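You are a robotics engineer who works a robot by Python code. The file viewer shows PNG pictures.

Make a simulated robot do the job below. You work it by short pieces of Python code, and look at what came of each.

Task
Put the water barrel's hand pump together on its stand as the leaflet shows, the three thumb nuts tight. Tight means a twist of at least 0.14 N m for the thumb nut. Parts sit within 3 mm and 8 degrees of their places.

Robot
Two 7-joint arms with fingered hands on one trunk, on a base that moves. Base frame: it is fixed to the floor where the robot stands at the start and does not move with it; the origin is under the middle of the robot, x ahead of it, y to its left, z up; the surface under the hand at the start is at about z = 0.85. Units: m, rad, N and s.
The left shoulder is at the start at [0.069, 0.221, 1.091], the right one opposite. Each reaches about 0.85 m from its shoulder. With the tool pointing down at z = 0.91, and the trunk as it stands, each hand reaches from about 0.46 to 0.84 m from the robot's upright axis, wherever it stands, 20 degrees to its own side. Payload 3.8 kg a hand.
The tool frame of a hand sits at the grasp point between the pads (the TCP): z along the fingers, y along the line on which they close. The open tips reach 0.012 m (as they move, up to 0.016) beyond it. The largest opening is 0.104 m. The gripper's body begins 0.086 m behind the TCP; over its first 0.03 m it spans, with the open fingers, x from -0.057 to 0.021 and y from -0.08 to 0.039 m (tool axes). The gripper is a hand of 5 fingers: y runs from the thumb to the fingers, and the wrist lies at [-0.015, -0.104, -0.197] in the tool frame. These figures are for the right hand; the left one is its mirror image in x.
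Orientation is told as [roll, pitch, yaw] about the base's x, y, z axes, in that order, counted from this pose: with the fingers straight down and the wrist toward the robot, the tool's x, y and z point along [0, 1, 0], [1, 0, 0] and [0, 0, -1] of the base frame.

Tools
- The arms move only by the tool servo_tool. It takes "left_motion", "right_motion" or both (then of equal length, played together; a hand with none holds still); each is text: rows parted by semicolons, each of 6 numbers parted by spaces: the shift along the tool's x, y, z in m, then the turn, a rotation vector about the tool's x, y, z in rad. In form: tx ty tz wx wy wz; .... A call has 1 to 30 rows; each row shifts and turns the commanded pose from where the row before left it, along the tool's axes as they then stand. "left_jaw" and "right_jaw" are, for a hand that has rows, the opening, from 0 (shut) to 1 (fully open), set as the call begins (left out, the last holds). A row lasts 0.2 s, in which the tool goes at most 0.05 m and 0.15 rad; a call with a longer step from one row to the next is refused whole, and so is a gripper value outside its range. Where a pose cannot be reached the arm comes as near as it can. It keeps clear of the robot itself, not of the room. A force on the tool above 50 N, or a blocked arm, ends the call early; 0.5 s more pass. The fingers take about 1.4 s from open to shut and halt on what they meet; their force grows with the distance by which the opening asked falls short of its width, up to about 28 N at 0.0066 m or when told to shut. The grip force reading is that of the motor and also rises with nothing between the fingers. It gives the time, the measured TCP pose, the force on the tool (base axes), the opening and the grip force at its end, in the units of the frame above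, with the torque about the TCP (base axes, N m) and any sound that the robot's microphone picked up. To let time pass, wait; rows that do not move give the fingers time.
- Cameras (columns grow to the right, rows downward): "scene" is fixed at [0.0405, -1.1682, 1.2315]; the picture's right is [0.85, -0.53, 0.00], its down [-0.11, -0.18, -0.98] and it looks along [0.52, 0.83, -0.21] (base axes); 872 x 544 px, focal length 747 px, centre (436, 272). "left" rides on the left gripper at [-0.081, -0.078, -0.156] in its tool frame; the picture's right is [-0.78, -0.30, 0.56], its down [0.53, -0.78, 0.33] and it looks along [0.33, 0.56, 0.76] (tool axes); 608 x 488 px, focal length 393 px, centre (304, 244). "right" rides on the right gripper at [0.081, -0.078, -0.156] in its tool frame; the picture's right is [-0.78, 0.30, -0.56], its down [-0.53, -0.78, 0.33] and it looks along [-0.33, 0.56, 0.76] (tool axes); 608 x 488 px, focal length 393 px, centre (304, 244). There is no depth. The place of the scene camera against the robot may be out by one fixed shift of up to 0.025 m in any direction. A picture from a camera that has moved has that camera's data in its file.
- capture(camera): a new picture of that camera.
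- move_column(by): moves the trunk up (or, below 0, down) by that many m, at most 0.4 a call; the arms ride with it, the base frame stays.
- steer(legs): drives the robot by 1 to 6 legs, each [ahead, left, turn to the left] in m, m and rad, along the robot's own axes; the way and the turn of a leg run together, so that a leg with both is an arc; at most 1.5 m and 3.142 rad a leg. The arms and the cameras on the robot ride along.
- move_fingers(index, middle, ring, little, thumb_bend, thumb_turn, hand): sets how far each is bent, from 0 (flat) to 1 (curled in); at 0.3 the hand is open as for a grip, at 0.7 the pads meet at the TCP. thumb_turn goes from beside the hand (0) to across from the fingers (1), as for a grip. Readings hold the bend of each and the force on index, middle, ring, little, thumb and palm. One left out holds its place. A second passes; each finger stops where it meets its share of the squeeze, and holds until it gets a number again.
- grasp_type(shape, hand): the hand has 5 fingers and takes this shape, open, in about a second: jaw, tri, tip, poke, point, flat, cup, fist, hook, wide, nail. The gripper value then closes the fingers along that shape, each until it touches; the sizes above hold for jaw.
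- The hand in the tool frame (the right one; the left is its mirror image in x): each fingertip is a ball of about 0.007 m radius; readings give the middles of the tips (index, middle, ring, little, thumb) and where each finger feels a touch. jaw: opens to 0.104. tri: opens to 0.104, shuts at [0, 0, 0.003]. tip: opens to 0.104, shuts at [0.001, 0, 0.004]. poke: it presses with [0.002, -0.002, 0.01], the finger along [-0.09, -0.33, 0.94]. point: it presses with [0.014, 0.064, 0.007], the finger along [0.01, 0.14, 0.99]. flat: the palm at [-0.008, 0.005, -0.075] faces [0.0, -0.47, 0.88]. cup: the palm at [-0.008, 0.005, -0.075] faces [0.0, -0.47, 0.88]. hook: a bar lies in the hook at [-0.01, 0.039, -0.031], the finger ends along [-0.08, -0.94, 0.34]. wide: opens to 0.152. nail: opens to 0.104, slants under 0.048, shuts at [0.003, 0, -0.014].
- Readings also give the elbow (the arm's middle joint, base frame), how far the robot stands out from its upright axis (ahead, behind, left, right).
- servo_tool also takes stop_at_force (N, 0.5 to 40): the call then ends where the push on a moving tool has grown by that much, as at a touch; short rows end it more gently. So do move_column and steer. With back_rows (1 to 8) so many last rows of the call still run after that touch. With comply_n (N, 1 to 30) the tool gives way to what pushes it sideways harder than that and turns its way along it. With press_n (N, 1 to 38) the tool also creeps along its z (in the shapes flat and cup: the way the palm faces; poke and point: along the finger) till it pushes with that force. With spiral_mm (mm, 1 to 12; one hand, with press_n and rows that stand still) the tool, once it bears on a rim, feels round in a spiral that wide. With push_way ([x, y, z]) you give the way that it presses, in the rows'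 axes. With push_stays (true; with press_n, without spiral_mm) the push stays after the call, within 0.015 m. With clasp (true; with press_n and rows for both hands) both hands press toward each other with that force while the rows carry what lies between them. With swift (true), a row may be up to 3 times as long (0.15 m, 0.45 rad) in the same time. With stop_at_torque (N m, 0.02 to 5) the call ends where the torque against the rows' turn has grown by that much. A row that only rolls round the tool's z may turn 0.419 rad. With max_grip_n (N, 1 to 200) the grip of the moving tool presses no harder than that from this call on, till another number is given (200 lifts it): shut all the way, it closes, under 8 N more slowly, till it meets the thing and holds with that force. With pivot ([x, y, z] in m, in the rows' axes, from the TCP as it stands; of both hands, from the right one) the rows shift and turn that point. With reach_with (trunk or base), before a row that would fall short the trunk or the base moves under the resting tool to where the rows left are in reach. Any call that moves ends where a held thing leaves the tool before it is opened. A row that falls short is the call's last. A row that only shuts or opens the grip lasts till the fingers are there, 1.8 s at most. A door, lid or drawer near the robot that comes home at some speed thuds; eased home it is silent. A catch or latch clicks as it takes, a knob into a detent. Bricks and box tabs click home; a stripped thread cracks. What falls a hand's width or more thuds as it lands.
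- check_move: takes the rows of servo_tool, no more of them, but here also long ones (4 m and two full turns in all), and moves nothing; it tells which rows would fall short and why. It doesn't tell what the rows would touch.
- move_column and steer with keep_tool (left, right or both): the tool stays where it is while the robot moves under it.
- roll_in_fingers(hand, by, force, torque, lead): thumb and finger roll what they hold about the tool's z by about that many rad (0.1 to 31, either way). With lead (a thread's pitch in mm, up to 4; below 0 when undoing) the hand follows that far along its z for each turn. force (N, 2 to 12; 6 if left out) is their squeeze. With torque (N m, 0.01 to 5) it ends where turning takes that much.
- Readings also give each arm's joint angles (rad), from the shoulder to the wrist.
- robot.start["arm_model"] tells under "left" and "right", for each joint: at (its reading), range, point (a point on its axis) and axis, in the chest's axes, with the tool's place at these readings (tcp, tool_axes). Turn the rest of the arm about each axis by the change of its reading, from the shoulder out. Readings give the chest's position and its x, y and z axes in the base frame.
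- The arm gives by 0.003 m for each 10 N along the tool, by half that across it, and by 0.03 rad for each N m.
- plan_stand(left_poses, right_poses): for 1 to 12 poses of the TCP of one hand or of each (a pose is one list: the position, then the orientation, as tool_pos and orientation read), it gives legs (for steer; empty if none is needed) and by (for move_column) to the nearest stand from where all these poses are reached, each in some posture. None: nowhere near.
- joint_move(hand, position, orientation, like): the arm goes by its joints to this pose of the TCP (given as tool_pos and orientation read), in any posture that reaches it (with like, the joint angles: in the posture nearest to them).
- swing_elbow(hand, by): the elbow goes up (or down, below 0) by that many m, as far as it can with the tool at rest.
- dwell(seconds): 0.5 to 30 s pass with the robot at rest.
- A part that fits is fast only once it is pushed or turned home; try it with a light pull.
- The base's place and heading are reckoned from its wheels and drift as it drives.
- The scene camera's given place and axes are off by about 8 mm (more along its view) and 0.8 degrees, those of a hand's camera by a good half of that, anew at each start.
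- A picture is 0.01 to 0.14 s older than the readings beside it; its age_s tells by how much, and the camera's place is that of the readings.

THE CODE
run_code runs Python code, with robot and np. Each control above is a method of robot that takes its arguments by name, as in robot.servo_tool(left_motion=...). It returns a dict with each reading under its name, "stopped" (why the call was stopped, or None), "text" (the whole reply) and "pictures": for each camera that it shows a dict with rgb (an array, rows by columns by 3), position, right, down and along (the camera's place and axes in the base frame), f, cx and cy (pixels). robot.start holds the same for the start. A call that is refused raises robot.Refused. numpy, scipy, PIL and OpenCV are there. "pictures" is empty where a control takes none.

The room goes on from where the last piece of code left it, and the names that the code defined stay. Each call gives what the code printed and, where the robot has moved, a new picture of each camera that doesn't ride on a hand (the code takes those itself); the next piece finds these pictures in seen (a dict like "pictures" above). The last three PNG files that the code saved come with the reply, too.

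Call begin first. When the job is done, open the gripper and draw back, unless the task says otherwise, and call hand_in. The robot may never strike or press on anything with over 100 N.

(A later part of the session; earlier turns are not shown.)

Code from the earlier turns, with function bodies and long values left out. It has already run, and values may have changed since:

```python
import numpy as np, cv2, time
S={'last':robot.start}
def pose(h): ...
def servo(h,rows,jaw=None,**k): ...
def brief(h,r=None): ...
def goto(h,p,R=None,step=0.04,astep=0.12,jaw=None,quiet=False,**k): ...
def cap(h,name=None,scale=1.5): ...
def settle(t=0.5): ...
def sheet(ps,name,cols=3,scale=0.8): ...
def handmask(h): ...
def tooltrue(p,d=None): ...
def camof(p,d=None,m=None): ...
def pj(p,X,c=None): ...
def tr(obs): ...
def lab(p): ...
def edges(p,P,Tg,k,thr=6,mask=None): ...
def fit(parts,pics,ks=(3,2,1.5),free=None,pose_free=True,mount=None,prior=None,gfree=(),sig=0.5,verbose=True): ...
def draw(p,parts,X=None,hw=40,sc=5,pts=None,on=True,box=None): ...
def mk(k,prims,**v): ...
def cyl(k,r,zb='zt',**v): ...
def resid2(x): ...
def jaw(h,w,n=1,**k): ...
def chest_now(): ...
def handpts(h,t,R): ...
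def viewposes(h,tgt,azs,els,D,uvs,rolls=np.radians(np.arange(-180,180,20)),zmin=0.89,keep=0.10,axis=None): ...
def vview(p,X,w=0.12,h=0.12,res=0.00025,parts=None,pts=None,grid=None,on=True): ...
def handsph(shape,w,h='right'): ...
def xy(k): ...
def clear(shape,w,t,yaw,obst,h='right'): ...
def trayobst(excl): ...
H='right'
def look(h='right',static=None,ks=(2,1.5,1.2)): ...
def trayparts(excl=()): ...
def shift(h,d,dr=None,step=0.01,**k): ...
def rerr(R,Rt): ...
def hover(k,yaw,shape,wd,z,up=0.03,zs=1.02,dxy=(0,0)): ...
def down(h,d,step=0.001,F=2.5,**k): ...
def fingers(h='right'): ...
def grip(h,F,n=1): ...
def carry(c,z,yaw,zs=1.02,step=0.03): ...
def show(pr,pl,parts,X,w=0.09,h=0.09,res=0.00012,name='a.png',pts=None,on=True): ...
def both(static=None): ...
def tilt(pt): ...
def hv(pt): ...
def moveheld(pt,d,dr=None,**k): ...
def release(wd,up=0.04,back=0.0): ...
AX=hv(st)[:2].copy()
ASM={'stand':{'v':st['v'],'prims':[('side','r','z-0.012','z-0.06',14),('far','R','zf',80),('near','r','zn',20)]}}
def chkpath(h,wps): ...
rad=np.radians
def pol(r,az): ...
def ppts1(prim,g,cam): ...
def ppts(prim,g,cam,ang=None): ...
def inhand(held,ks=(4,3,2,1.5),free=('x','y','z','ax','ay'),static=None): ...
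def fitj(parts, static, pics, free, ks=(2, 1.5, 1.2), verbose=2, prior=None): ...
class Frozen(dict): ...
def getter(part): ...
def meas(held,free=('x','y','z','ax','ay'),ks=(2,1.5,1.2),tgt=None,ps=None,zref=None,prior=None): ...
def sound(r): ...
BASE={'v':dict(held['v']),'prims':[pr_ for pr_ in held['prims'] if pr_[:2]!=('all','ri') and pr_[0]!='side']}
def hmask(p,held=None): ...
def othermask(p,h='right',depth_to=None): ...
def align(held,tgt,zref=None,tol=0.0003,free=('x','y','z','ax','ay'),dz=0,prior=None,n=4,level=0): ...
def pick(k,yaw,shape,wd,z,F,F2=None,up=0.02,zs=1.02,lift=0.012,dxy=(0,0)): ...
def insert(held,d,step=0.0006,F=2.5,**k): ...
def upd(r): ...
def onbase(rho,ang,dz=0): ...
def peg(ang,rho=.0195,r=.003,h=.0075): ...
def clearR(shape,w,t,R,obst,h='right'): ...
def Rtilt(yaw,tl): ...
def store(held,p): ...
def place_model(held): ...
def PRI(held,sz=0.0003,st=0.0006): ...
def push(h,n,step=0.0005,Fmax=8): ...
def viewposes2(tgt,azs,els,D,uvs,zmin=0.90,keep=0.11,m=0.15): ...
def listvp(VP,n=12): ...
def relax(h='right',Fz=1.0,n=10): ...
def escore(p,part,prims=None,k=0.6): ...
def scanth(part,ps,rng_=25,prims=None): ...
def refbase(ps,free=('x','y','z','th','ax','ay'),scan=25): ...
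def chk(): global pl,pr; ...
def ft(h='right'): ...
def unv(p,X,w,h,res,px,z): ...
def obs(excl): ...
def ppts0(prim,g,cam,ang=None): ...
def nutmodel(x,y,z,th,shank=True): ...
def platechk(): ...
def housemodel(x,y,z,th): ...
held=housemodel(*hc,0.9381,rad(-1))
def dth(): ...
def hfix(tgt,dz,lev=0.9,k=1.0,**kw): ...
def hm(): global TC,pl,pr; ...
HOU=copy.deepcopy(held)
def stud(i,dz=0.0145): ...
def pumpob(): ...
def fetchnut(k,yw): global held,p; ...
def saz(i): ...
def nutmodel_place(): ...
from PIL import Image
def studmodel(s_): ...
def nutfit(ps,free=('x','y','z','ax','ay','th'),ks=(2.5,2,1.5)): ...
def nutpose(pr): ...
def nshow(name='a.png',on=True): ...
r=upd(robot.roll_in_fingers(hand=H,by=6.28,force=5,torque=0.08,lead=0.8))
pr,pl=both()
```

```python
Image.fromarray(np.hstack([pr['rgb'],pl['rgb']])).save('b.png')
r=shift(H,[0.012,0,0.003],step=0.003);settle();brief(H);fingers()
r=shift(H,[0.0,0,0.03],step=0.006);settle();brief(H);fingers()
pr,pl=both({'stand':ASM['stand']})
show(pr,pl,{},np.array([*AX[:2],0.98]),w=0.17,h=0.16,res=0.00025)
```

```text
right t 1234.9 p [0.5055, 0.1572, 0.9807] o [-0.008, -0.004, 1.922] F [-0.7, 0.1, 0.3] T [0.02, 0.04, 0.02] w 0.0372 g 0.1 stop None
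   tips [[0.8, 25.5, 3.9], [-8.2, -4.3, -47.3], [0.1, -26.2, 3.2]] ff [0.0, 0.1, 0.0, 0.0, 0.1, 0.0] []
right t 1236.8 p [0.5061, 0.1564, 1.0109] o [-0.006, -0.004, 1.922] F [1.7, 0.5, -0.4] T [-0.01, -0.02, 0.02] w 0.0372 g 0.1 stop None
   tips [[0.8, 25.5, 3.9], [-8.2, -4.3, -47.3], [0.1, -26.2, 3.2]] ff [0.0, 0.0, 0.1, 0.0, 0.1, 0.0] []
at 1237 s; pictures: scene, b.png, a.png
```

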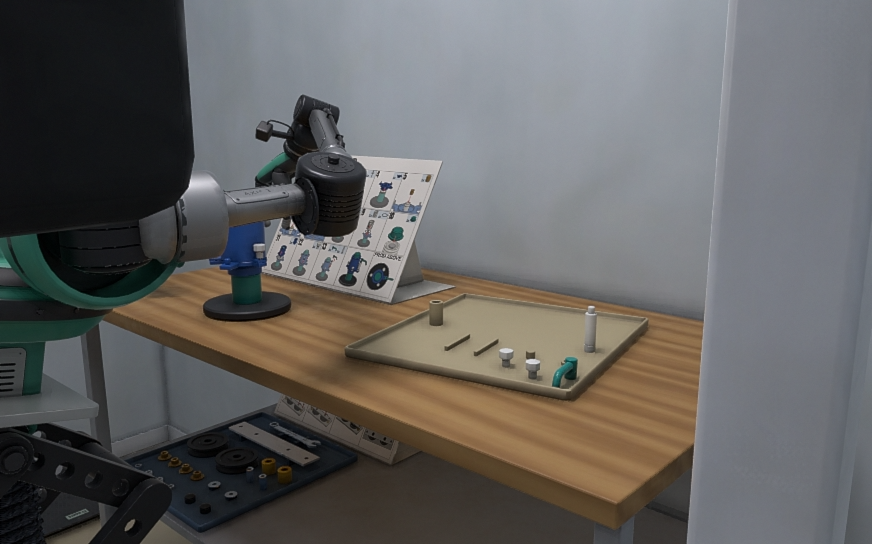

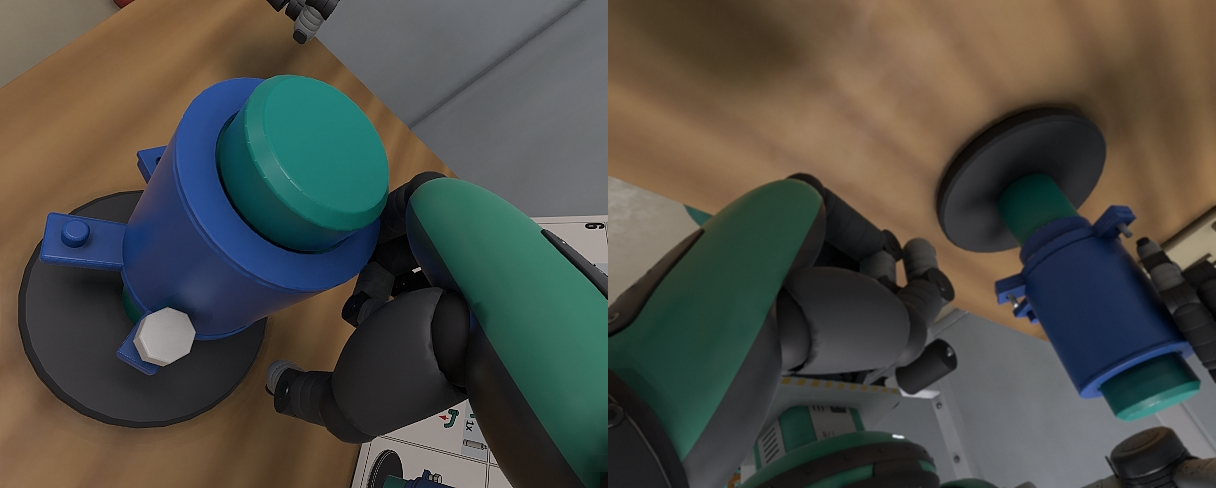

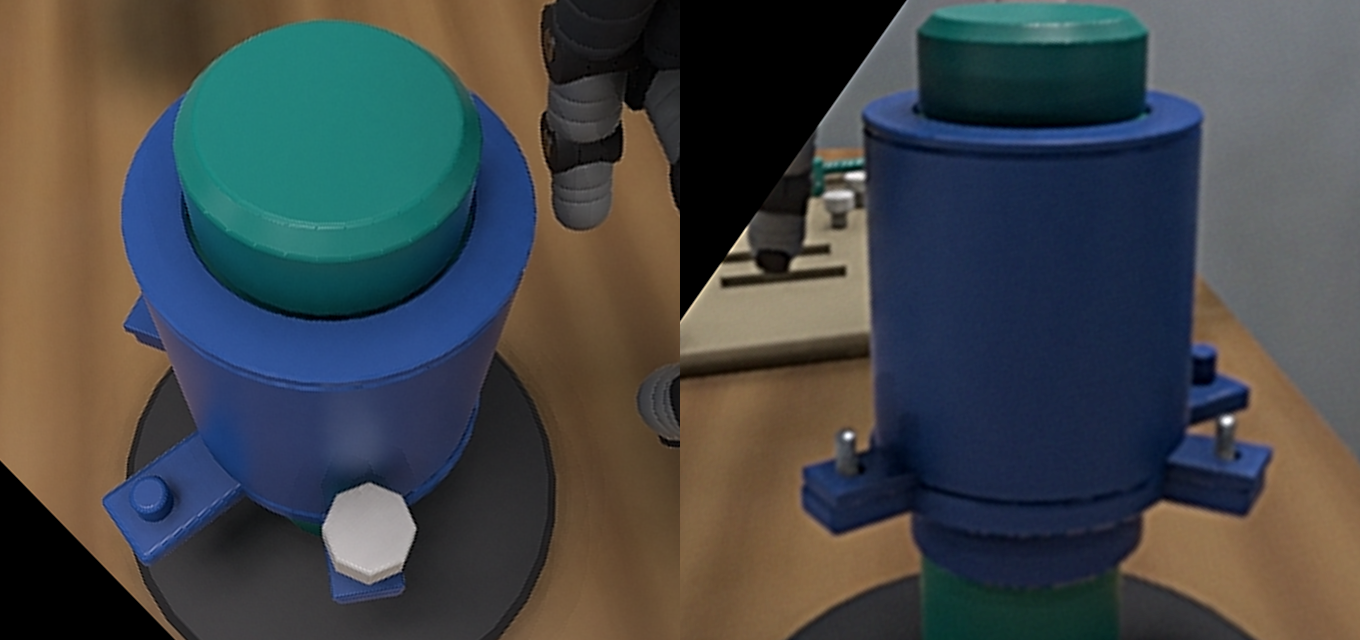

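```python
def pumpfit(ps,guess=None,scan=6):
    if guess is not None: BASE['v']['th']=rad(guess)*.05
    for p in ps: p['d']=np.zeros(6);fit({'s':ASM['stand']},[p],ks=(2,1.5,1.2),free=(),verbose=False)
    if scan: scanth(PUMP,ps,scan) if guess is None else (PUMP['v'].update(th=rad(guess)*.05),scanth(PUMP,ps,scan))
    fitj({'p':PUMP},{'stand':ASM['stand']},list(ps),('x','y','th'),verbose=0)
    for n in('x','y','th'): BASE['v'][n]=PUMP['v'][n]
    for n in('x','y'): HOU['v'][n]=PUMP['v'][n]
    HOU['v']['th']=PUMP['v']['th']+rad(60)*.05
    print('   pump off',((hv(PUMP)[:2]-AX)*1000).round(2),'th %.2f'%np.degrees(PUMP['v']['th']/.05))
PUMP={'v':dict(BASE['v'],rH=0.0399,zH=1.0332,zl=0.9532),'prims':[('near','R','z-hd',60),('near','rk','z-hk',30),('far','rH','zH',48),('side','rH','zH-0.004','z+0.014',14),('arm',0,0.045,'Ro','wo','z-0.0005','z-ha')]}
for a in(60,-60,180): PUMP['prims']+=[('arm',a,0.045,0.0609,0.009,'zl','z-ha'),('at',a,'Rs',('side','rs','z+0.006','z+0.013',4))]
PUMP['v'].update(ax=0,ay=0)
pumpfit((pr,pl),guess=-138,scan=15)
ASM={'stand':ASM['stand'],'pump':PUMP}
s_=stud(0);NT=nutmodel(*s_[:2],0.979,0,shank=False);NT['v'].update(a=0.0097,Hh=0.0098)
def nutz(NT,ps,free=('z','th')):
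    scanth(NT,ps,23,prims=NT['prims'][:2]);fit({'n':NT},list(ps),ks=(3,2,1.5),pose_free=False,free=free,verbose=2)
nutz(NT,[pr]);nutz(NT,[pr],('x','y','z','th'));print(s_)
show(pr,pl,{'p':PUMP,'n':NT},np.array([*AX[:2],0.97]),w=0.17,h=0.16,res=0.00025)
def strokepose(c,a,be,tl,zc,off=0.0):
    R=Rtilt(a+rad(90+be),rad(tl));return np.r_[c[:2],zc]-R@np.array([off,0,0.0035]),R
a=saz(0)
for tl in(0,-15,-25,-35):
    print(tl,[(be,min(clearR('tip',w_,*strokepose(s_,a,be,tl,0.971),pumpob())['hou'] for w_ in(0.016,0.026))) for be in(-27,-22,-18,0,18,22,27)])
```

```text
   pump off [ 0.46 -0.16] th -136.18
n        x=455.3 y=107.0 z=978.2(0.3) th=-13.8(1.7) ax=0.0 ay=0.0 a=9.7 Hh=9.8 rs=6.0 L=22.5 | n 26 med 1.29
n        x=454.5(0.1) y=107.3(0.2) z=977.8(0.8) th=-14.6(1.0) ax=0.0 ay=0.0 a=9.7 Hh=9.8 rs=6.0 L=22.5 | n 26 med 0.08
[0.4553 0.107  0.963 ]
0 [(-27, np.float64(-6.6)), (-22, np.float64(-3.8)), (-18, np.float64(-1.7)), (0, np.float64(6.5)), (18, np.float64(-2.5)), (22, np.float64(-4.6)), (27, np.float64(-7.2))]
-15 [(-27, np.float64(-18.9)), (-22, np.float64(-17.6)), (-18, np.float64(-16.3)), (0, np.float64(-5.8)), (18, np.float64(-16.4)), (22, np.float64(-16.4)), (27, np.float64(-17.5))]
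-25 [(-27, np.float64(-27.0)), (-22, np.float64(-23.7)), (-18, np.float64(-21.2)), (0, np.float64(-13.6)), (18, np.float64(-20.6)), (22, np.float64(-21.6)), (27, np.float64(-24.9))]
-35 [(-27, np.float64(-33.3)), (-22, np.float64(-30.4)), (-18, np.float64(-27.4)), (0, np.float64(-19.7)), (18, np.float64(-26.3)), (22, np.float64(-27.8)), (27, np.float64(-31.4))]
at 1237 s; pictures: a.png
```

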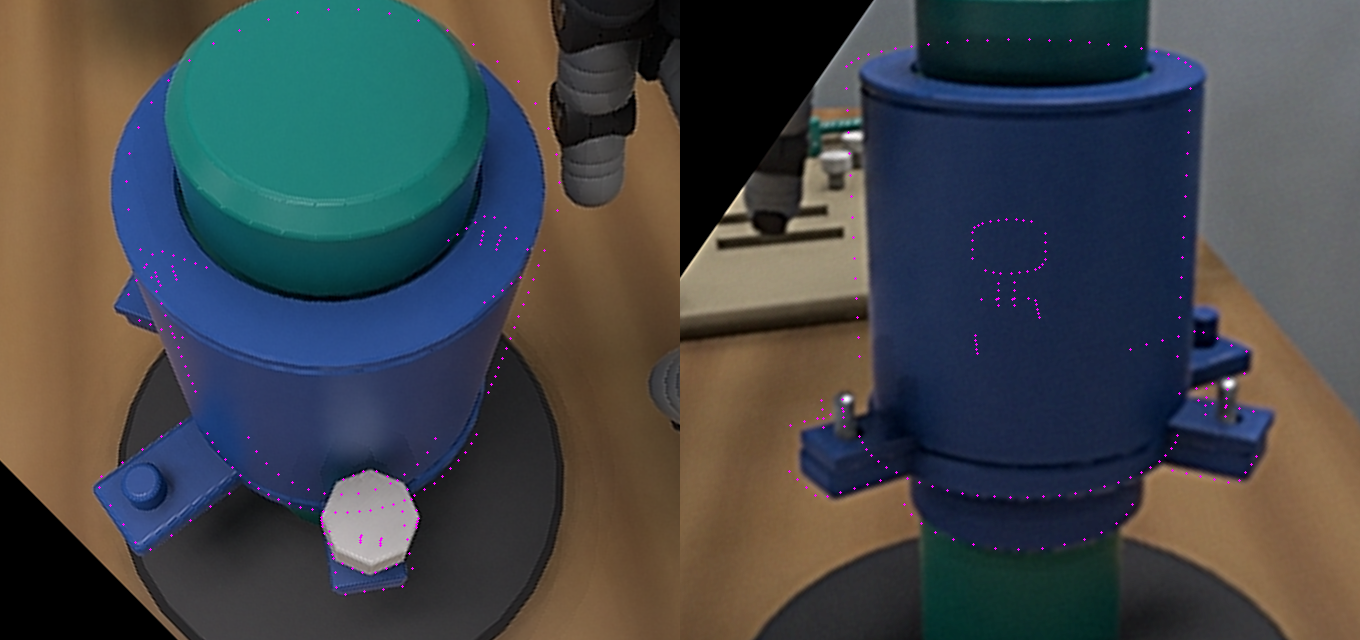

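```python
print(ASM['stand'],pr['d']*1000,pl['d']*1000)
for p_ in(pr,pl): p_['d']=np.zeros(6)
show(pr,pl,{'p':PUMP,'s':ASM['stand']},np.array([*AX[:2],0.93]),w=0.17,h=0.22,res=0.00025)
```

```text
{'v': {'x': np.float64(0.4423851784615625), 'y': np.float64(0.15762395440635943), 'z': np.float64(0.9330621782612949), 'r': np.float64(0.026876585626102085), 'ri': np.float64(0.02192492225631382), 'R': np.float64(0.07949313207263846), 'zf': np.float64(0.8641900713794572), 'zb': 0.851, 'zn': np.float64(0.8684214479008936), 'Rb': 0.0798}, 'prims': [('side', 'r', 'z-0.012', 'z-0.06', 14), ('far', 'R', 'zf', 80), ('near', 'r', 'zn', 20)]} [-0.1267  0.9459 -0.0864  0.551  -0.1333 -0.178 ] [-0.1893  0.3337 -0.471   0.5813  0.1642 -0.0024]
at 1237 s; pictures: a.png
```

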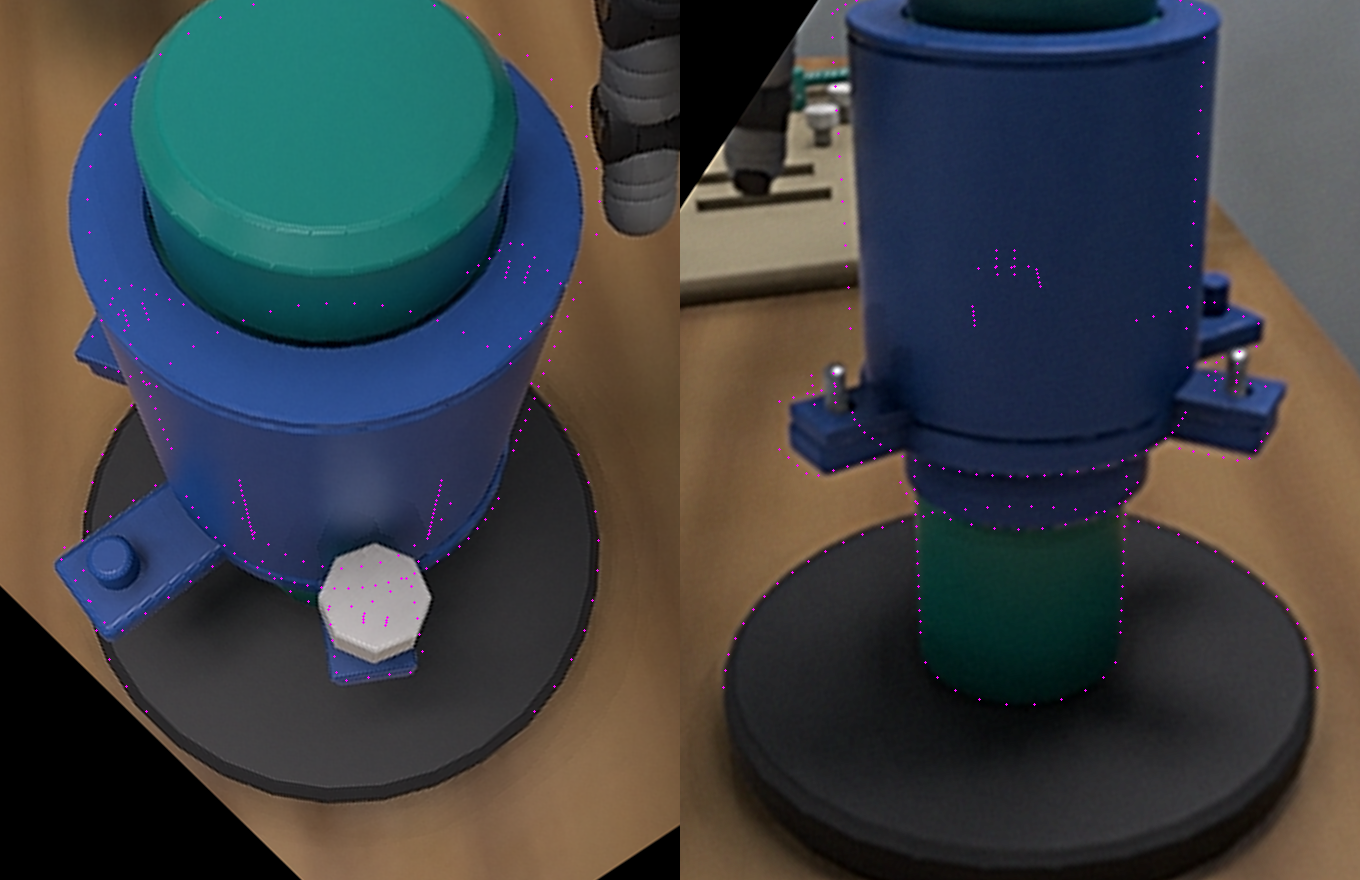

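```python
for p_ in(pr,pl): p_['d']=np.zeros(6);fit({'s':ASM['stand']},[p_],ks=(2,1.5,1.2),free=(),verbose=False)
Bm={'v':dict(PUMP['v']),'prims':[q for q in PUMP['prims'] if q[1]!='rH']}
Bm['v']['x']=AX[0]-0.002
Hm_={'v':dict(x=AX[0]-0.003,y=AX[1],z=1.0332,ax=0,ay=0,r=0.0399,L=0.083),'prims':[('far','r','z',48),('side','r','z-0.004','z-L+0.012',14)]}
scanth(Bm,(pr,pl),5)
fit({'b':Bm},[pr,pl],ks=(4,3,2,1.5),pose_free=False,free=('x','y','z','th','ax','ay'),verbose=False)
fit({'h':Hm_},[pr,pl],ks=(4,3,2,1.5),pose_free=False,free=('x','y','z','ax','ay'),verbose=False)
for m_ in(Bm,Hm_): print(((hv(m_)[:2]-AX)*1000).round(2),hv(m_)[2].round(4),np.degrees(tilt(m_)).round(2),np.degrees(m_['v'].get('th',0)/.05))
show(pr,pl,{'p':Bm,'s':Hm_},np.array([*AX[:2],0.965]),w=0.15,h=0.17,res=0.0002)
```

```text
[-1.51 -0.53] 0.9484 [0.06 0.03 0.  ] -134.8073242410187
[-2.15 -1.17] 1.0329 [-0.25  0.08  0.  ] 0.0
at 1237 s; pictures: a.png
```

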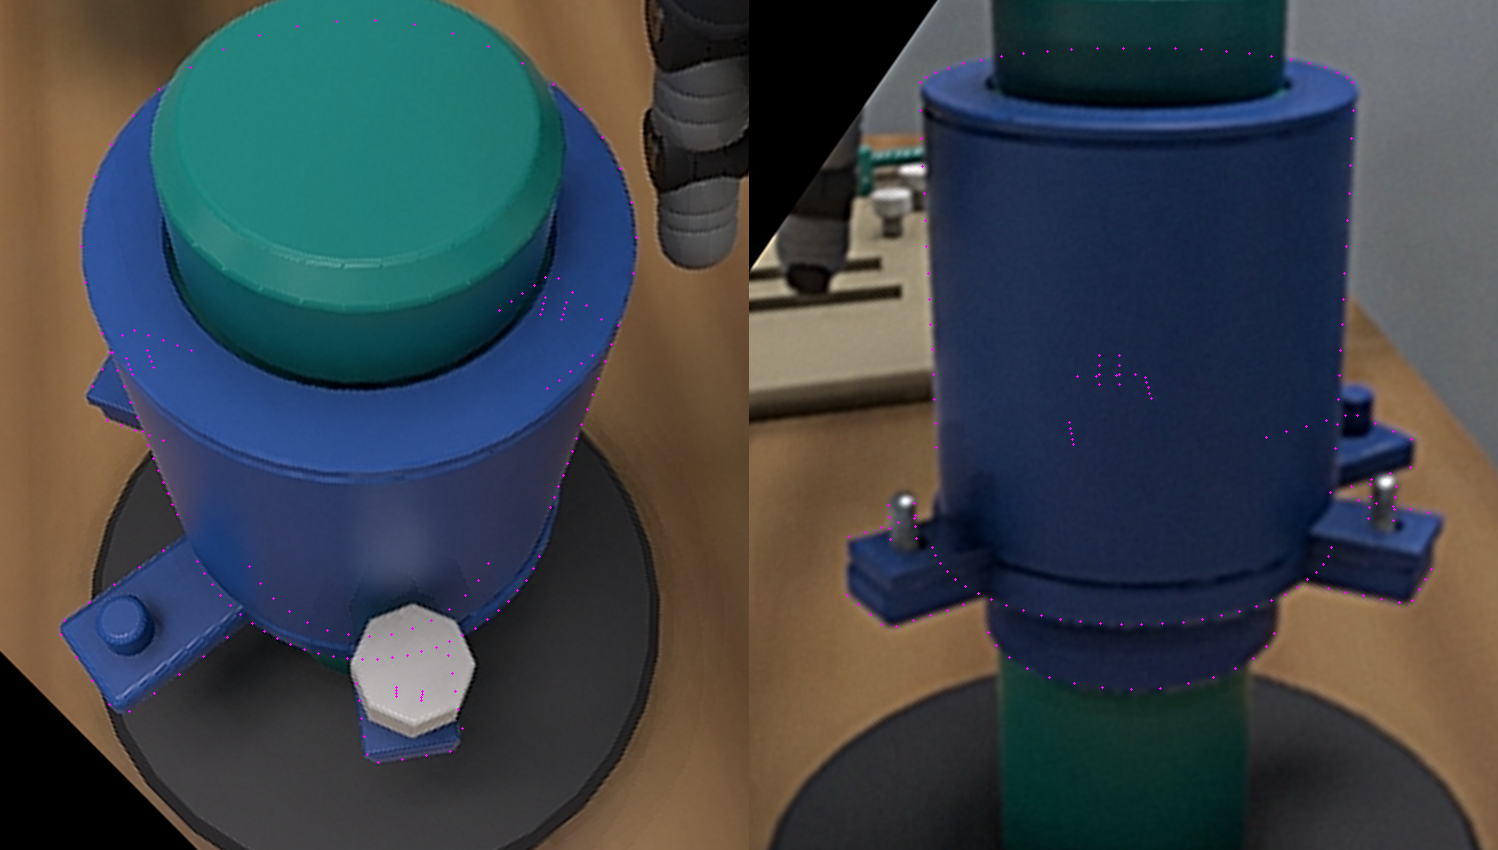

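```python
def pumpfit(ps,guess=None,scan=5,ks=(3,2,1.5)):
    for p in ps: p['d']=np.zeros(6);fit({'s':ASM['stand']},[p],ks=(2,1.5,1.2),free=(),verbose=False)
    if guess is not None: PUMP['v']['th']=rad(guess)*.05
    fit({'h':HM},list(ps),ks=(4,3,2,1.5),pose_free=False,free=('x','y'),verbose=False)
    if np.linalg.norm(hv(HM)[:2]-hv(PUMP)[:2])>0.0012: PUMP['v'].update(x=HM['v']['x'],y=HM['v']['y'])
    if scan: scanth(PUMP,ps,scan)
    fit({'p':PUMP},list(ps),ks=ks,pose_free=False,free=('x','y','th'),verbose=False)
    for n in('x','y','th'): BASE['v'][n]=PUMP['v'][n]
    for n in('x','y'): HOU['v'][n]=HM['v'][n]
    print('   base off',((hv(PUMP)[:2]-AX)*1000).round(2),'housing off',((hv(HM)[:2]-AX)*1000).round(2),'th %.2f'%np.degrees(PUMP['v']['th']/.05))
PUMP=Bm;PUMP['v'].update(ax=0,ay=0,z=0.9485);HM=Hm_;HM['v'].update(ax=0,ay=0,z=1.033)
pumpfit((pr,pl))
ASM={'stand':ASM['stand']}
s_=stud(0);NT['v'].update(x=s_[0],y=s_[1]);nutz(NT,[pr]);nutz(NT,[pr],('x','y','z','th'));print(s_)
a=saz(0)
for tl in(0,15,25,35):
    print(tl,[(be,float(min(clearR('tip',w_,*strokepose(s_,a,be,tl,0.971),pumpob())['hou'] for w_ in(0.016,0.026)))) for be in(-32,-27,-22,-18,0,18,22,27,32)])
for tl in(25,):
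  for a_ in(-120,-75,-40,0,30):
    c=hv(PUMP)[:2]+0.052*np.array([np.cos(rad(a_)),np.sin(rad(a_))])
    print(a_,chkpath(H,[([0.53,0.05,1.09],[0,0,1.0]),([*c,1.09],Rtilt(rad(a_+90),rad(tl)))]+[strokepose(c,rad(a_),be,tl,0.971) for be in(0,25,-25)]))
```

```text
base off [-1.5  -0.53] housing off [-2.2  -1.35] th -134.80
n        x=454.5 y=106.9 z=979.0(0.3) th=-14.4(1.0) ax=0.0 ay=0.0 a=9.7 Hh=9.8 rs=6.0 L=22.5 | n 26 med 0.12
n        x=454.5(0.1) y=108.1(0.3) z=974.5(1.2) th=-25.5(1.4) ax=0.0 ay=0.0 a=9.7 Hh=9.8 rs=6.0 L=22.5 | n 26 med 0.65
[0.4545 0.1069 0.963 ]
0 [(-32, -10.4), (-27, -7.6), (-22, -4.9), (-18, -2.7), (0, 6.2), (18, -2.5), (22, -4.5), (27, -7.2), (32, -9.8)]
15 [(-32, -3.3), (-27, -1.6), (-22, 0.2), (-18, 1.5), (0, 6.2), (18, 2.0), (22, 0.9), (27, -0.9), (32, -2.6)]
25 [(-32, -3.4), (-27, -1.6), (-22, 0.1), (-18, 1.4), (0, 6.1), (18, 1.9), (22, 0.8), (27, -1.0), (32, -2.7)]
35 [(-32, -3.4), (-27, -1.7), (-22, 0.0), (-18, 1.3), (0, 6.0), (18, 1.9), (22, 0.7), (27, -1.0), (32, -2.8)]
-120 right hand would fall short: row 10 (row 10: joint 6, 7 at its end (1 is at the shoulder); short by 0.002 m and 0.105 rad; another posture of the arm reaches the last pose; with reach_with the robot looks for a place from which the rows are in reach)
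-75 every row is in reach
-40 every row is in reach
0 every row is in reach
30 right hand would fall short: row 5, 6, 7, 8 (row 5: the arm is stretched; short by 0.019 m and 0.14 rad; another posture of the arm reaches the last pose; with reach_with the robot looks for a place from which the rows are in reach)
at 1237 s; pictures: scene
```

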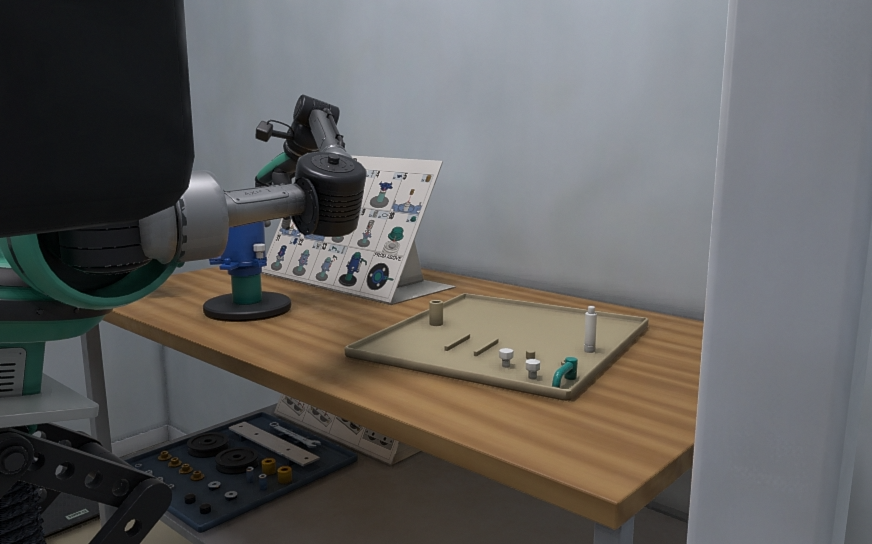

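```python
TLN=20;OFF=0.002;BE=22.5
NT['v'].update(x=s_[0],y=s_[1],z=0.979,th=-0.0144)
def ntarget(be,out=0.0,up=0.0):
    c=hv(NT);a=np.arctan2(*(c[:2]-hv(HM)[:2])[::-1]);u=np.array([np.cos(a),np.sin(a),0])
    t,R=strokepose(c,a,be,TLN,c[2]-0.005,OFF);return t+u*out+[0,0,up],R
def nlook(free=('x','y','th'),scan=True,pump=True):
    global pr
    pr=look(H,ASM)
    if pump:
        import io,contextlib
        with contextlib.redirect_stdout(io.StringIO()): pumpfit([pr],scan=3)
    if scan: scanth(NT,[pr],23,prims=NT['prims'][:2])
    fit({'n':NT},[pr],ks=(3,2,1.5),pose_free=False,free=free,verbose=False)
    return pr
def nerr(be,**k):
    t,R=tooltrue(pr);T_,R_=ntarget(be,**k);return T_-t,rerr(R,R_)
t,R=pose(H);goto(H,[t[0]+0.01,t[1],1.085],R,step=0.012,quiet=True,jaw=0.032/0.104)
T_,R_=ntarget(0,out=0.02)
goto(H,[*T_[:2],1.085],R_,step=0.02,astep=0.1,quiet=True)
r=goto(H,T_+[0,0,0.02],R_,step=0.008,quiet=True,stop_at_force=3);settle();brief(H)
nlook();print(hv(NT),stud(0),np.degrees(NT['v']['th']/.05))
e,er=nerr(0,out=0.003,up=0.018);shift(H,e,er,step=0.004);settle()
nlook();e,er=nerr(0,up=0.018);print(e*1000,er*1000);shift(H,e,er,step=0.004);settle()
r=down(H,0.018,0.002,2);settle();brief(H);fingers()
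nlook();e,er=nerr(0);print(e*1000,er*1000,hv(NT),stud(0),np.degrees(NT['v']['th']/.05))
sheet([vview(pr,hv(NT)-[0,0,.005],0.09,0.09,0.00013,{'n':NT,'p':PUMP})],'a.png',1,1)
```

```text
right t 1247.0 p [0.4604, 0.0854, 0.9946] o [0.346, 0.002, 0.282] F [0.5, 0.3, -0.2] T [0.02, -0.01, -0.02] w 0.0319 g 0.1 stop None
[0.4543 0.1074 0.979 ] [0.4544 0.1073 0.963 ] -18.907340960439676
[-1.5103  3.165  -0.8603] [ 3.3802 -1.2219 12.8195]
right t 1252.5 p [0.4548, 0.1039, 0.9762] o [0.346, 0.003, 0.3] F [-0.4, 0.7, -0.1] T [-0.03, 0.03, -0.02] w 0.0319 g 0.0 stop None
   tips [[-0.2, 24.4, 4.1], [-9.1, -4.1, -47.3], [0.3, -23.7, 2.1]] ff [0.0, 0.0, 0.0, 0.1, 0.1, 0.0] []
[-0.5232 -0.1542  0.1789] [  3.2482  -1.684  -14.7351] [0.4541 0.1072 0.979 ] [0.4545 0.1077 0.963 ] -15.447418739505387
at 1253 s; pictures: scene, a.png
```

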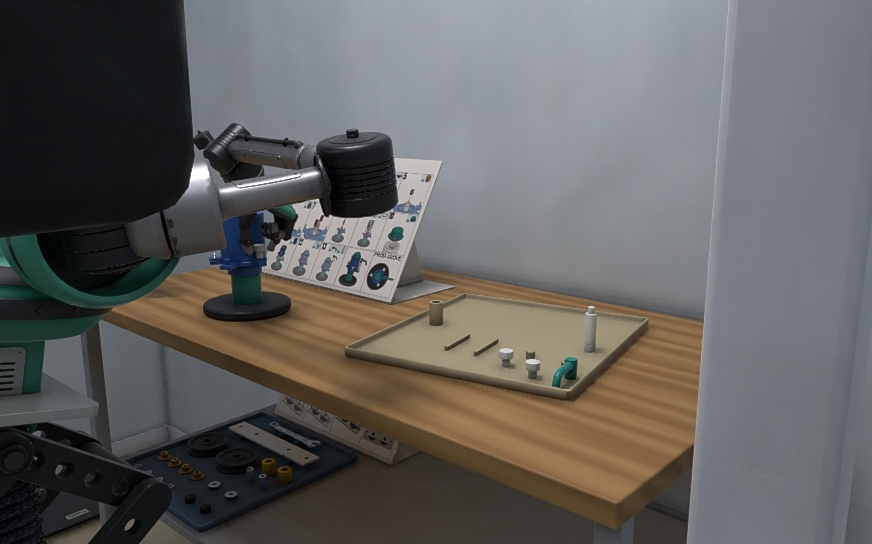

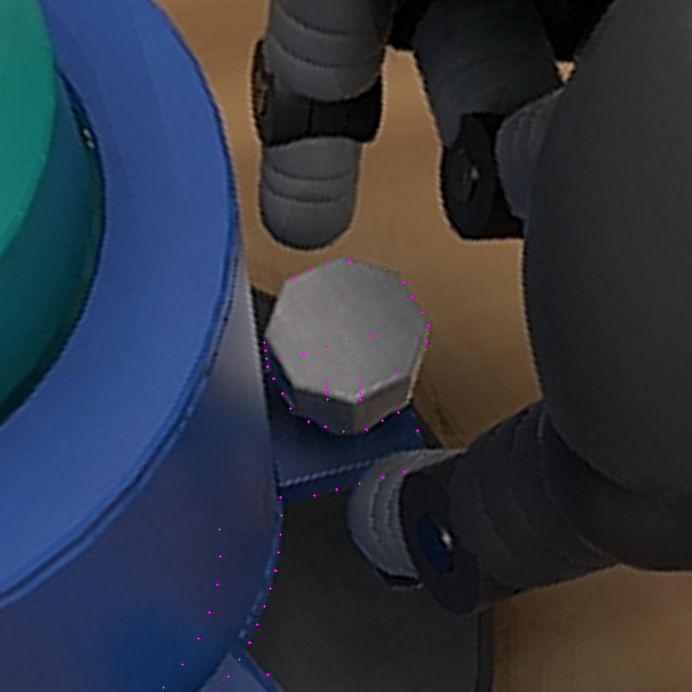

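```python
PIV=[OFF,0,0.0035]
def turnrows(dbe,dz=0.0,step=7.6):
    R=pose(H)[1];n=max(1,int(np.ceil(abs(dbe)/step)));up=R.T@np.array([0,0,1.])
    return [np.r_[up*dz/n,up*rad(dbe)/n]]*n
def curbe():
    t,R=tooltrue(pr);c=hv(NT);a=np.degrees(np.arctan2(*(c[:2]-hv(HM)[:2])[::-1]))
    return (np.degrees(np.arctan2(R[1,1],R[0,1]))-a-90+180)%360-180,a
LOG=[]
def stroke(F=4,lead=0.001,end=-BE,verbose=True,**k):
    be,a=curbe();th=np.degrees(NT['v']['th']/.05)
    b0=BE+3-((BE+3-(th-a-90))%45)
    if b0<-10: b0=BE
    b0=min(b0,BE+1)
    e,er=nerr(b0)
    if np.linalg.norm(e)>0.0009 or np.linalg.norm(er)>0.03:
        shift(H,e,er,step=0.003)
    else: b0=be
    r=servo(H,[np.zeros(6)]+turnrows(end-b0,-lead*(b0-end)/360)+[np.zeros(6)]*2,jaw=0,max_grip_n=F,pivot=PIV,**k)
    Tq=r[H+'_torque'];Fq=r.get(H+'_mean force',r[H+'_force']);ff=r[H+'_finger forces'];tp=np.array(r[H+'_fingertips']);st=r['stopped']
    r=servo(H,[np.zeros(6)]+turnrows(BE-end),jaw=0.027/0.104,pivot=PIV)
    NT['v']['th']-=rad(b0-end)*.05;exp=np.degrees(NT['v']['th']/.05);NT['v']['z']-=lead*(b0-end)/360
    nlook();th2=np.degrees(NT['v']['th']/.05);lag=(th2-exp+22.5)%45-22.5
    be,a2=curbe()
    LOG.append((b0-end,lag,Tq[2]))
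    if verbose: print('b0 %.0f turned %.0f lag %.0f  Tz %.2f F %s ff %.1f %.1f tipx %.1f %.1f e %s a %.1f dstud %s t %.0f'%(b0,b0-end,lag,Tq[2],np.round(Fq,1),ff[0],ff[4],tp[0,0]*1000,tp[4,0]*1000,(e*1000).round(1),a2,((hv(NT)-stud(SI))[:2]*1000).round(1),S['last']['time_s']),st or '')
    return lag,Tq[2],st
SI=0
jaw(H,0.027);nlook()
import time;t0_=time.time()
for i in range(3): stroke()
print(time.time()-t0_)
sheet([vview(pr,hv(NT)-[0,0,.005],0.09,0.09,0.00013,{'n':NT,'p':PUMP})],'a.png',1,1)
```

```text
b0 14 turned 36 lag 22  Tz 0.01 F [-0.3 -0.2  0.5] ff 5.0 5.6 tipx -0.4 -0.7 e [0.3 0.1 0.1] a -74.9 dstud [ 1.7 -0.4] t 1260 
b0 1 turned 23 lag -14  Tz 0.00 F [-0.4 -0.6  0.8] ff 2.9 3.3 tipx 0.8 -0.5 e [-1.4 -1.7  0. ] a -75.8 dstud [ 2.5 -0.8] t 1267 
b0 9 turned 32 lag 12  Tz 0.00 F [ 0.1 -1.7  0.4] ff 2.8 3.4 tipx 0.0 -0.3 e [-1.1 -1.8 -0.8] a -75.6 dstud [ 0.8 -0.8] t 1274 
88.20852708816528
at 1274 s; pictures: scene, a.png
```

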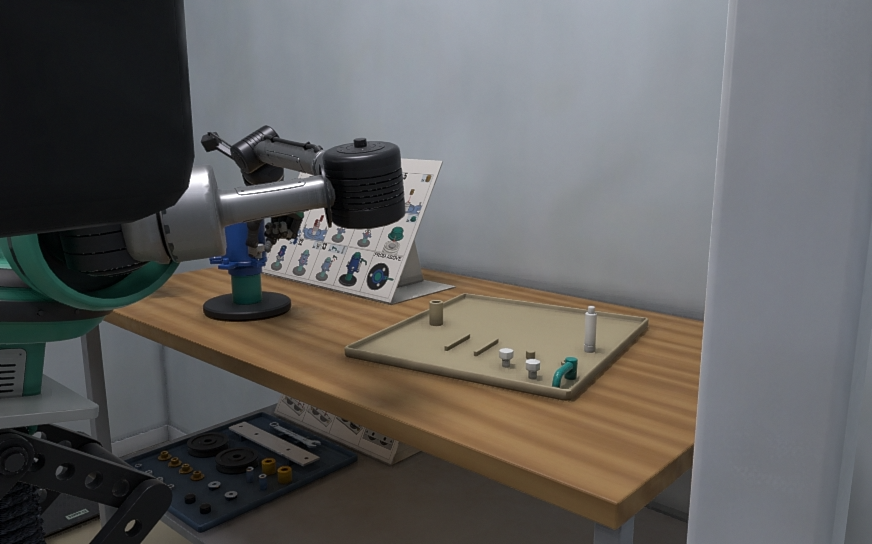

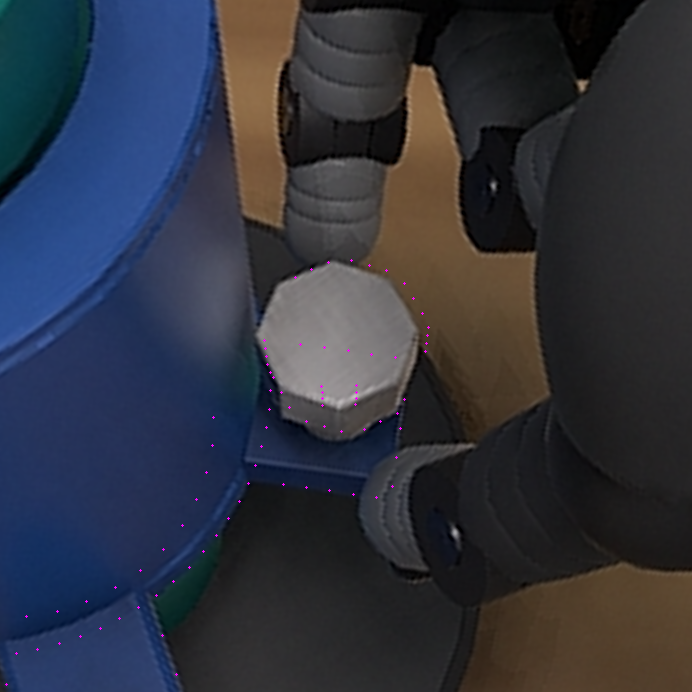

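```python
def octsearch(p,NT,rng=0.003,z=None):
    res=0.0002;n=90;c=hv(NT).copy()
    if z is not None: c[2]=z
    gx=(np.arange(2*n+1)-n)*res;P=np.stack([c[0]+gx[None,:]+0*gx[:,None],c[1]+gx[:,None]+0*gx[None,:],np.full((2*n+1,2*n+1),c[2]-0.0003)],-1)
    uv=pj(p,P).astype(np.float32);im=cv2.remap(p['rgb'],uv[...,0],uv[...,1],cv2.INTER_CUBIC)
    L=cv2.GaussianBlur(cv2.cvtColor(im,cv2.COLOR_RGB2LAB).astype(np.float32),(0,0),1.0)
    GX=cv2.Sobel(L,cv2.CV_32F,1,0)/8;GY=cv2.Sobel(L,cv2.CV_32F,0,1)/8
    cam=camof(p)[0];az=np.arctan2(cam[1]-c[1],cam[0]-c[0]);m=int(rng/res);ox,oy=np.meshgrid(np.arange(-m,m+1),np.arange(-m,m+1));best=(-1,)
    drop=-(cam[:2]-c[:2])/(cam[2]-c[2]+NT['v']['Hh'])*NT['v']['Hh']*-1
    for th in np.radians(np.arange(0,45,1.5)):
        sc=np.zeros(ox.shape)
        for k in range(8):
            a=th+k*np.pi/4;u=np.array([np.cos(a),np.sin(a)]);v=np.array([-u[1],u[0]]);near=np.cos(a-az)>0.25
            Gd=np.minimum(np.linalg.norm(GX*u[0]+GY*u[1],axis=-1),6)
            for s in(-.33,-.17,0,.17,.33):
                q=(u+v*s)*NT['v']['a']/res+n
                sc+=Gd[int(round(q[1]))+oy,int(round(q[0]))+ox]*(0.6 if near else 1)
        i=np.unravel_index(np.argmax(sc),sc.shape)
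        if sc[i]>best[0]: best=(sc[i],th,ox[i]*res,oy[i]*res)
    NT['v'].update(x=c[0]+best[2],y=c[1]+best[3],th=best[1]*.05);return best[0]
def nlook(fine=True):
    global pr,pl
    pr=cap(H);pr['mask']=hmask(pr);pl=cap('left');pl['mask']=handmask('left');othermask(pl)
    import io,contextlib
    with contextlib.redirect_stdout(io.StringIO()): pumpfit([pr,pl],scan=3)
    s_=stud(SI);NT['v'].update(x=s_[0],y=s_[1])
    octsearch(pr,NT)
    if fine: fit({'n':NT},[pr],ks=(1.5,1.2),pose_free=False,free=('x','y','th'),verbose=False)
    return pr
t0_=time.time();nlook();print(time.time()-t0_,hv(NT),stud(0),np.degrees(NT['v']['th']/.05),curbe())
show(pr,pl,{'n':NT,'p':PUMP},hv(NT)-[0,0,.005],0.14,0.1,0.0002)
```

```text
2.9154345989227295 [0.4517 0.1081 0.9787] [0.4519 0.1078 0.963 ] 3.9267070245222775 (np.float64(23.062002078043292), np.float64(-76.42362326007854))
at 1274 s; pictures: a.png
```

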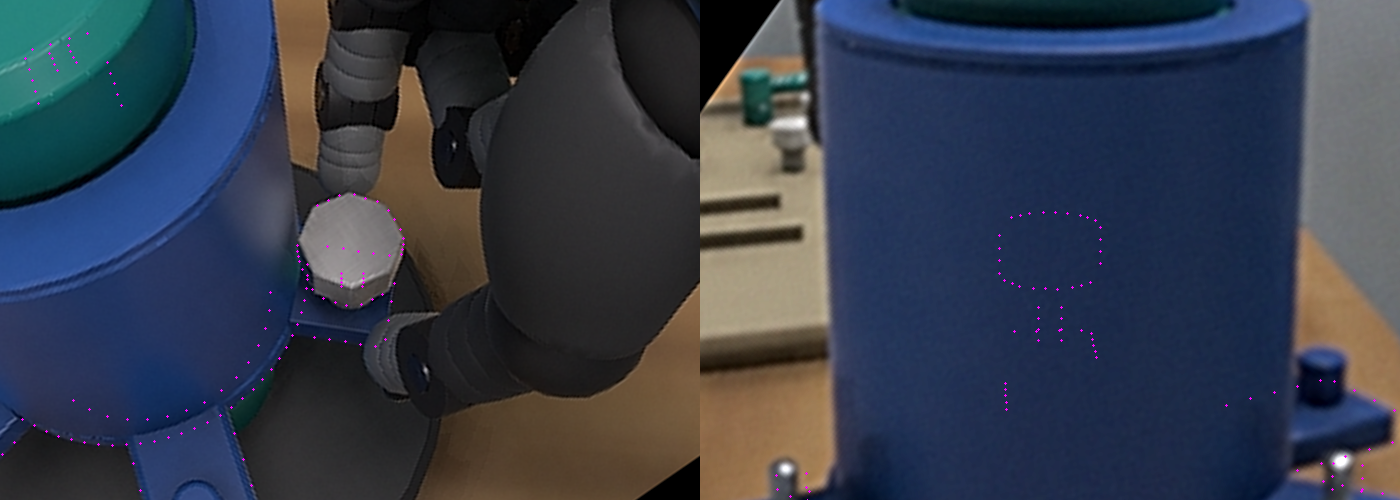

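```python
def pumpfit(ps,guess=None,scan=5,ks=(4,3,2,1.5)):
    for p in ps: p['d']=np.zeros(6);fit({'s':ASM['stand']},[p],ks=(2,1.5,1.2),free=(),verbose=False)
    if guess is not None: PUMP['v']['th']=rad(guess)*.05
    HM['v'].update(x=AX[0],y=AX[1])
    fit({'h':HM},list(ps),ks=(6,4,3,2,1.5),pose_free=False,free=('x','y'),verbose=False)
    PUMP['v'].update(x=HM['v']['x'],y=HM['v']['y'])
    if scan: scanth(PUMP,ps,scan)
    fit({'p':PUMP},list(ps),ks=ks,pose_free=False,free=('x','y','th'),verbose=False)
    for n in('x','y','th'): BASE['v'][n]=PUMP['v'][n]
    for n in('x','y'): HOU['v'][n]=HM['v'][n]
    print('   base off',((hv(PUMP)[:2]-AX)*1000).round(2),'housing off',((hv(HM)[:2]-AX)*1000).round(2),'th %.2f'%np.degrees(PUMP['v']['th']/.05))
print(((hv(PUMP)[:2]-AX)*1000).round(2),((hv(HM)[:2]-AX)*1000).round(2),np.degrees(PUMP['v']['th']/.05))
pumpfit((pr,pl));print(stud(0),hv(NT))
show(pr,pl,{'h':HM,'p':PUMP},np.array([*AX[:2],0.965]),w=0.15,h=0.17,res=0.0002)
```

```text
[-1.74  0.95] [-2.75  0.6 ] -137.45937400897256
   base off [-1.73  0.94] housing off [-1.69  1.17] th -137.47
[0.4519 0.1078 0.963 ] [0.4517 0.1081 0.9787]
at 1274 s; pictures: a.png
```

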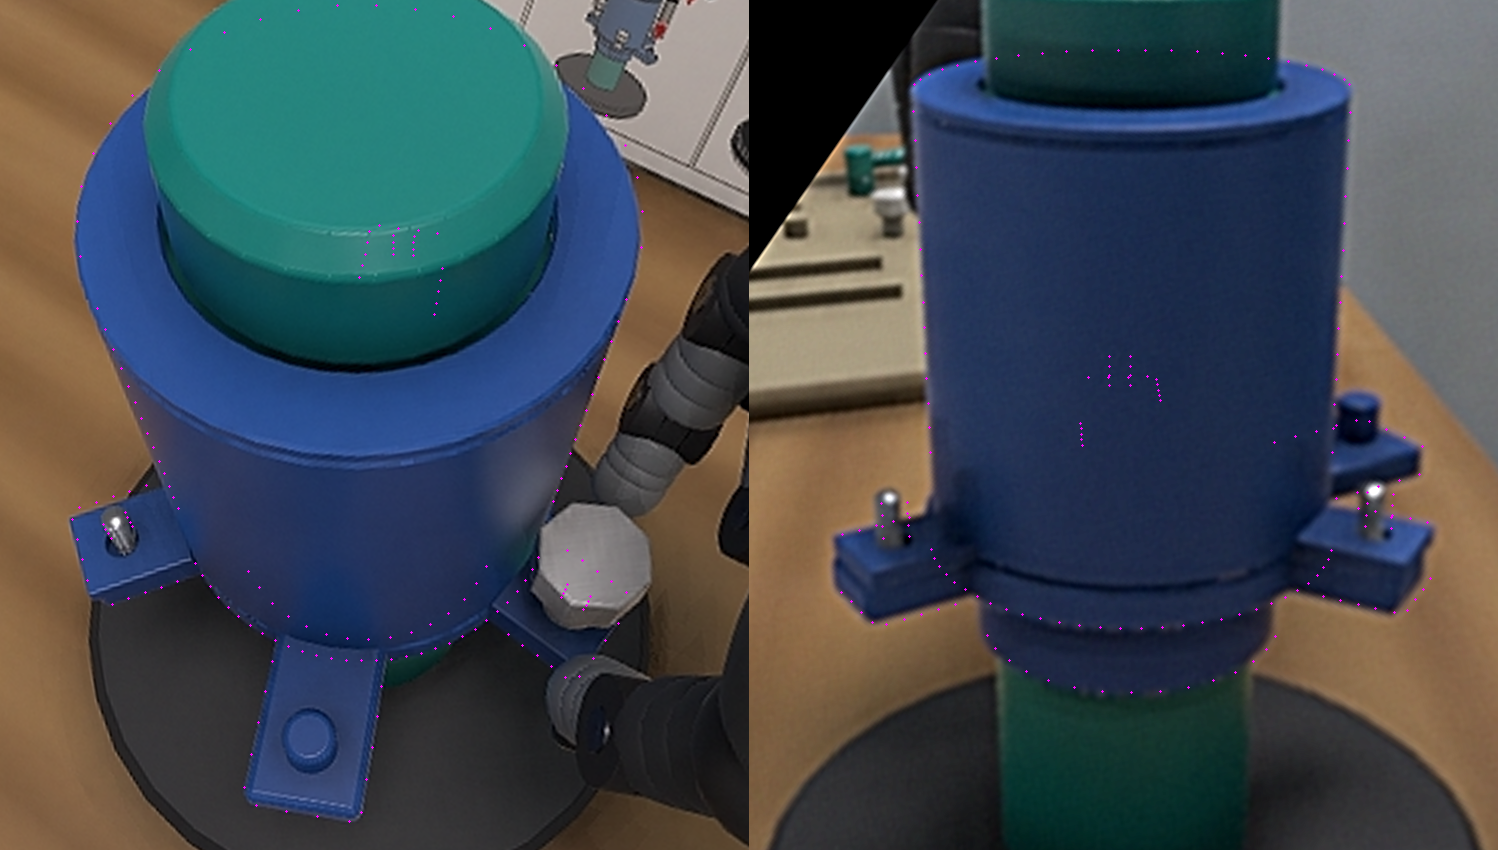

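```python
t0_=time.time()
for i in range(7):
    lag,tz,st=stroke()
    if abs(tz)>0.07 or st: break
print(time.time()-t0_)
sheet([vview(pr,hv(NT)-[0,0,.005],0.09,0.09,0.00013,{'n':NT})],'a.png',1,1)
```

```text
b0 -8 turned 14 lag 1  Tz 0.01 F [-0.7 -0.5  1.1] ff 3.7 3.9 tipx 0.1 -1.5 e [-3.2  2.2  2. ] a -79.1 dstud [-0.3  0.2] t 1282 
b0 24 turned 46 lag 3  Tz 0.02 F [-0.6 -1.2 -0.2] ff 3.1 3.8 tipx 0.3 0.3 e [-0.3 -0.4 -0.3] a -79.8 dstud [-0.1 -0.2] t 1289 
b0 22 turned 45 lag 4  Tz 0.03 F [-0.2 -0.4  0.3] ff 4.2 4.9 tipx -0.2 -0.6 e [-2.2 -0.7 -1.1] a -83.0 dstud [-0.  -0.2] t 1294 
b0 22 turned 45 lag 7  Tz 0.00 F [-0.3 -0.8  0.4] ff 3.4 3.9 tipx 0.3 -0.8 e [-2.2 -0.5 -0.3] a -86.3 dstud [0.  0.3] t 1300 
b0 -2 turned 21 lag -0  Tz 0.03 F [-0.6  0.   0.2] ff 3.8 4.0 tipx 0.7 -0.1 e [-4.2 -0.7  0.9] a -88.4 dstud [-0.2  0. ] t 1308 
b0 24 turned 46 lag 6  Tz 0.01 F [-0.8 -0.1  0.3] ff 4.2 4.9 tipx 0.1 0.2 e [-1.4  0.6 -0.1] a -89.7 dstud [0.8 0. ] t 1315 
b0 22 turned 45 lag 6  Tz -0.01 F [-0.5 -0.3  0.4] ff 4.6 4.7 tipx 1.0 0.3 e [-2.2 -0.8 -1. ] a -92.5 dstud [0.6 0.3] t 1321 
158.1527009010315
at 1321 s; pictures: scene, a.png
```

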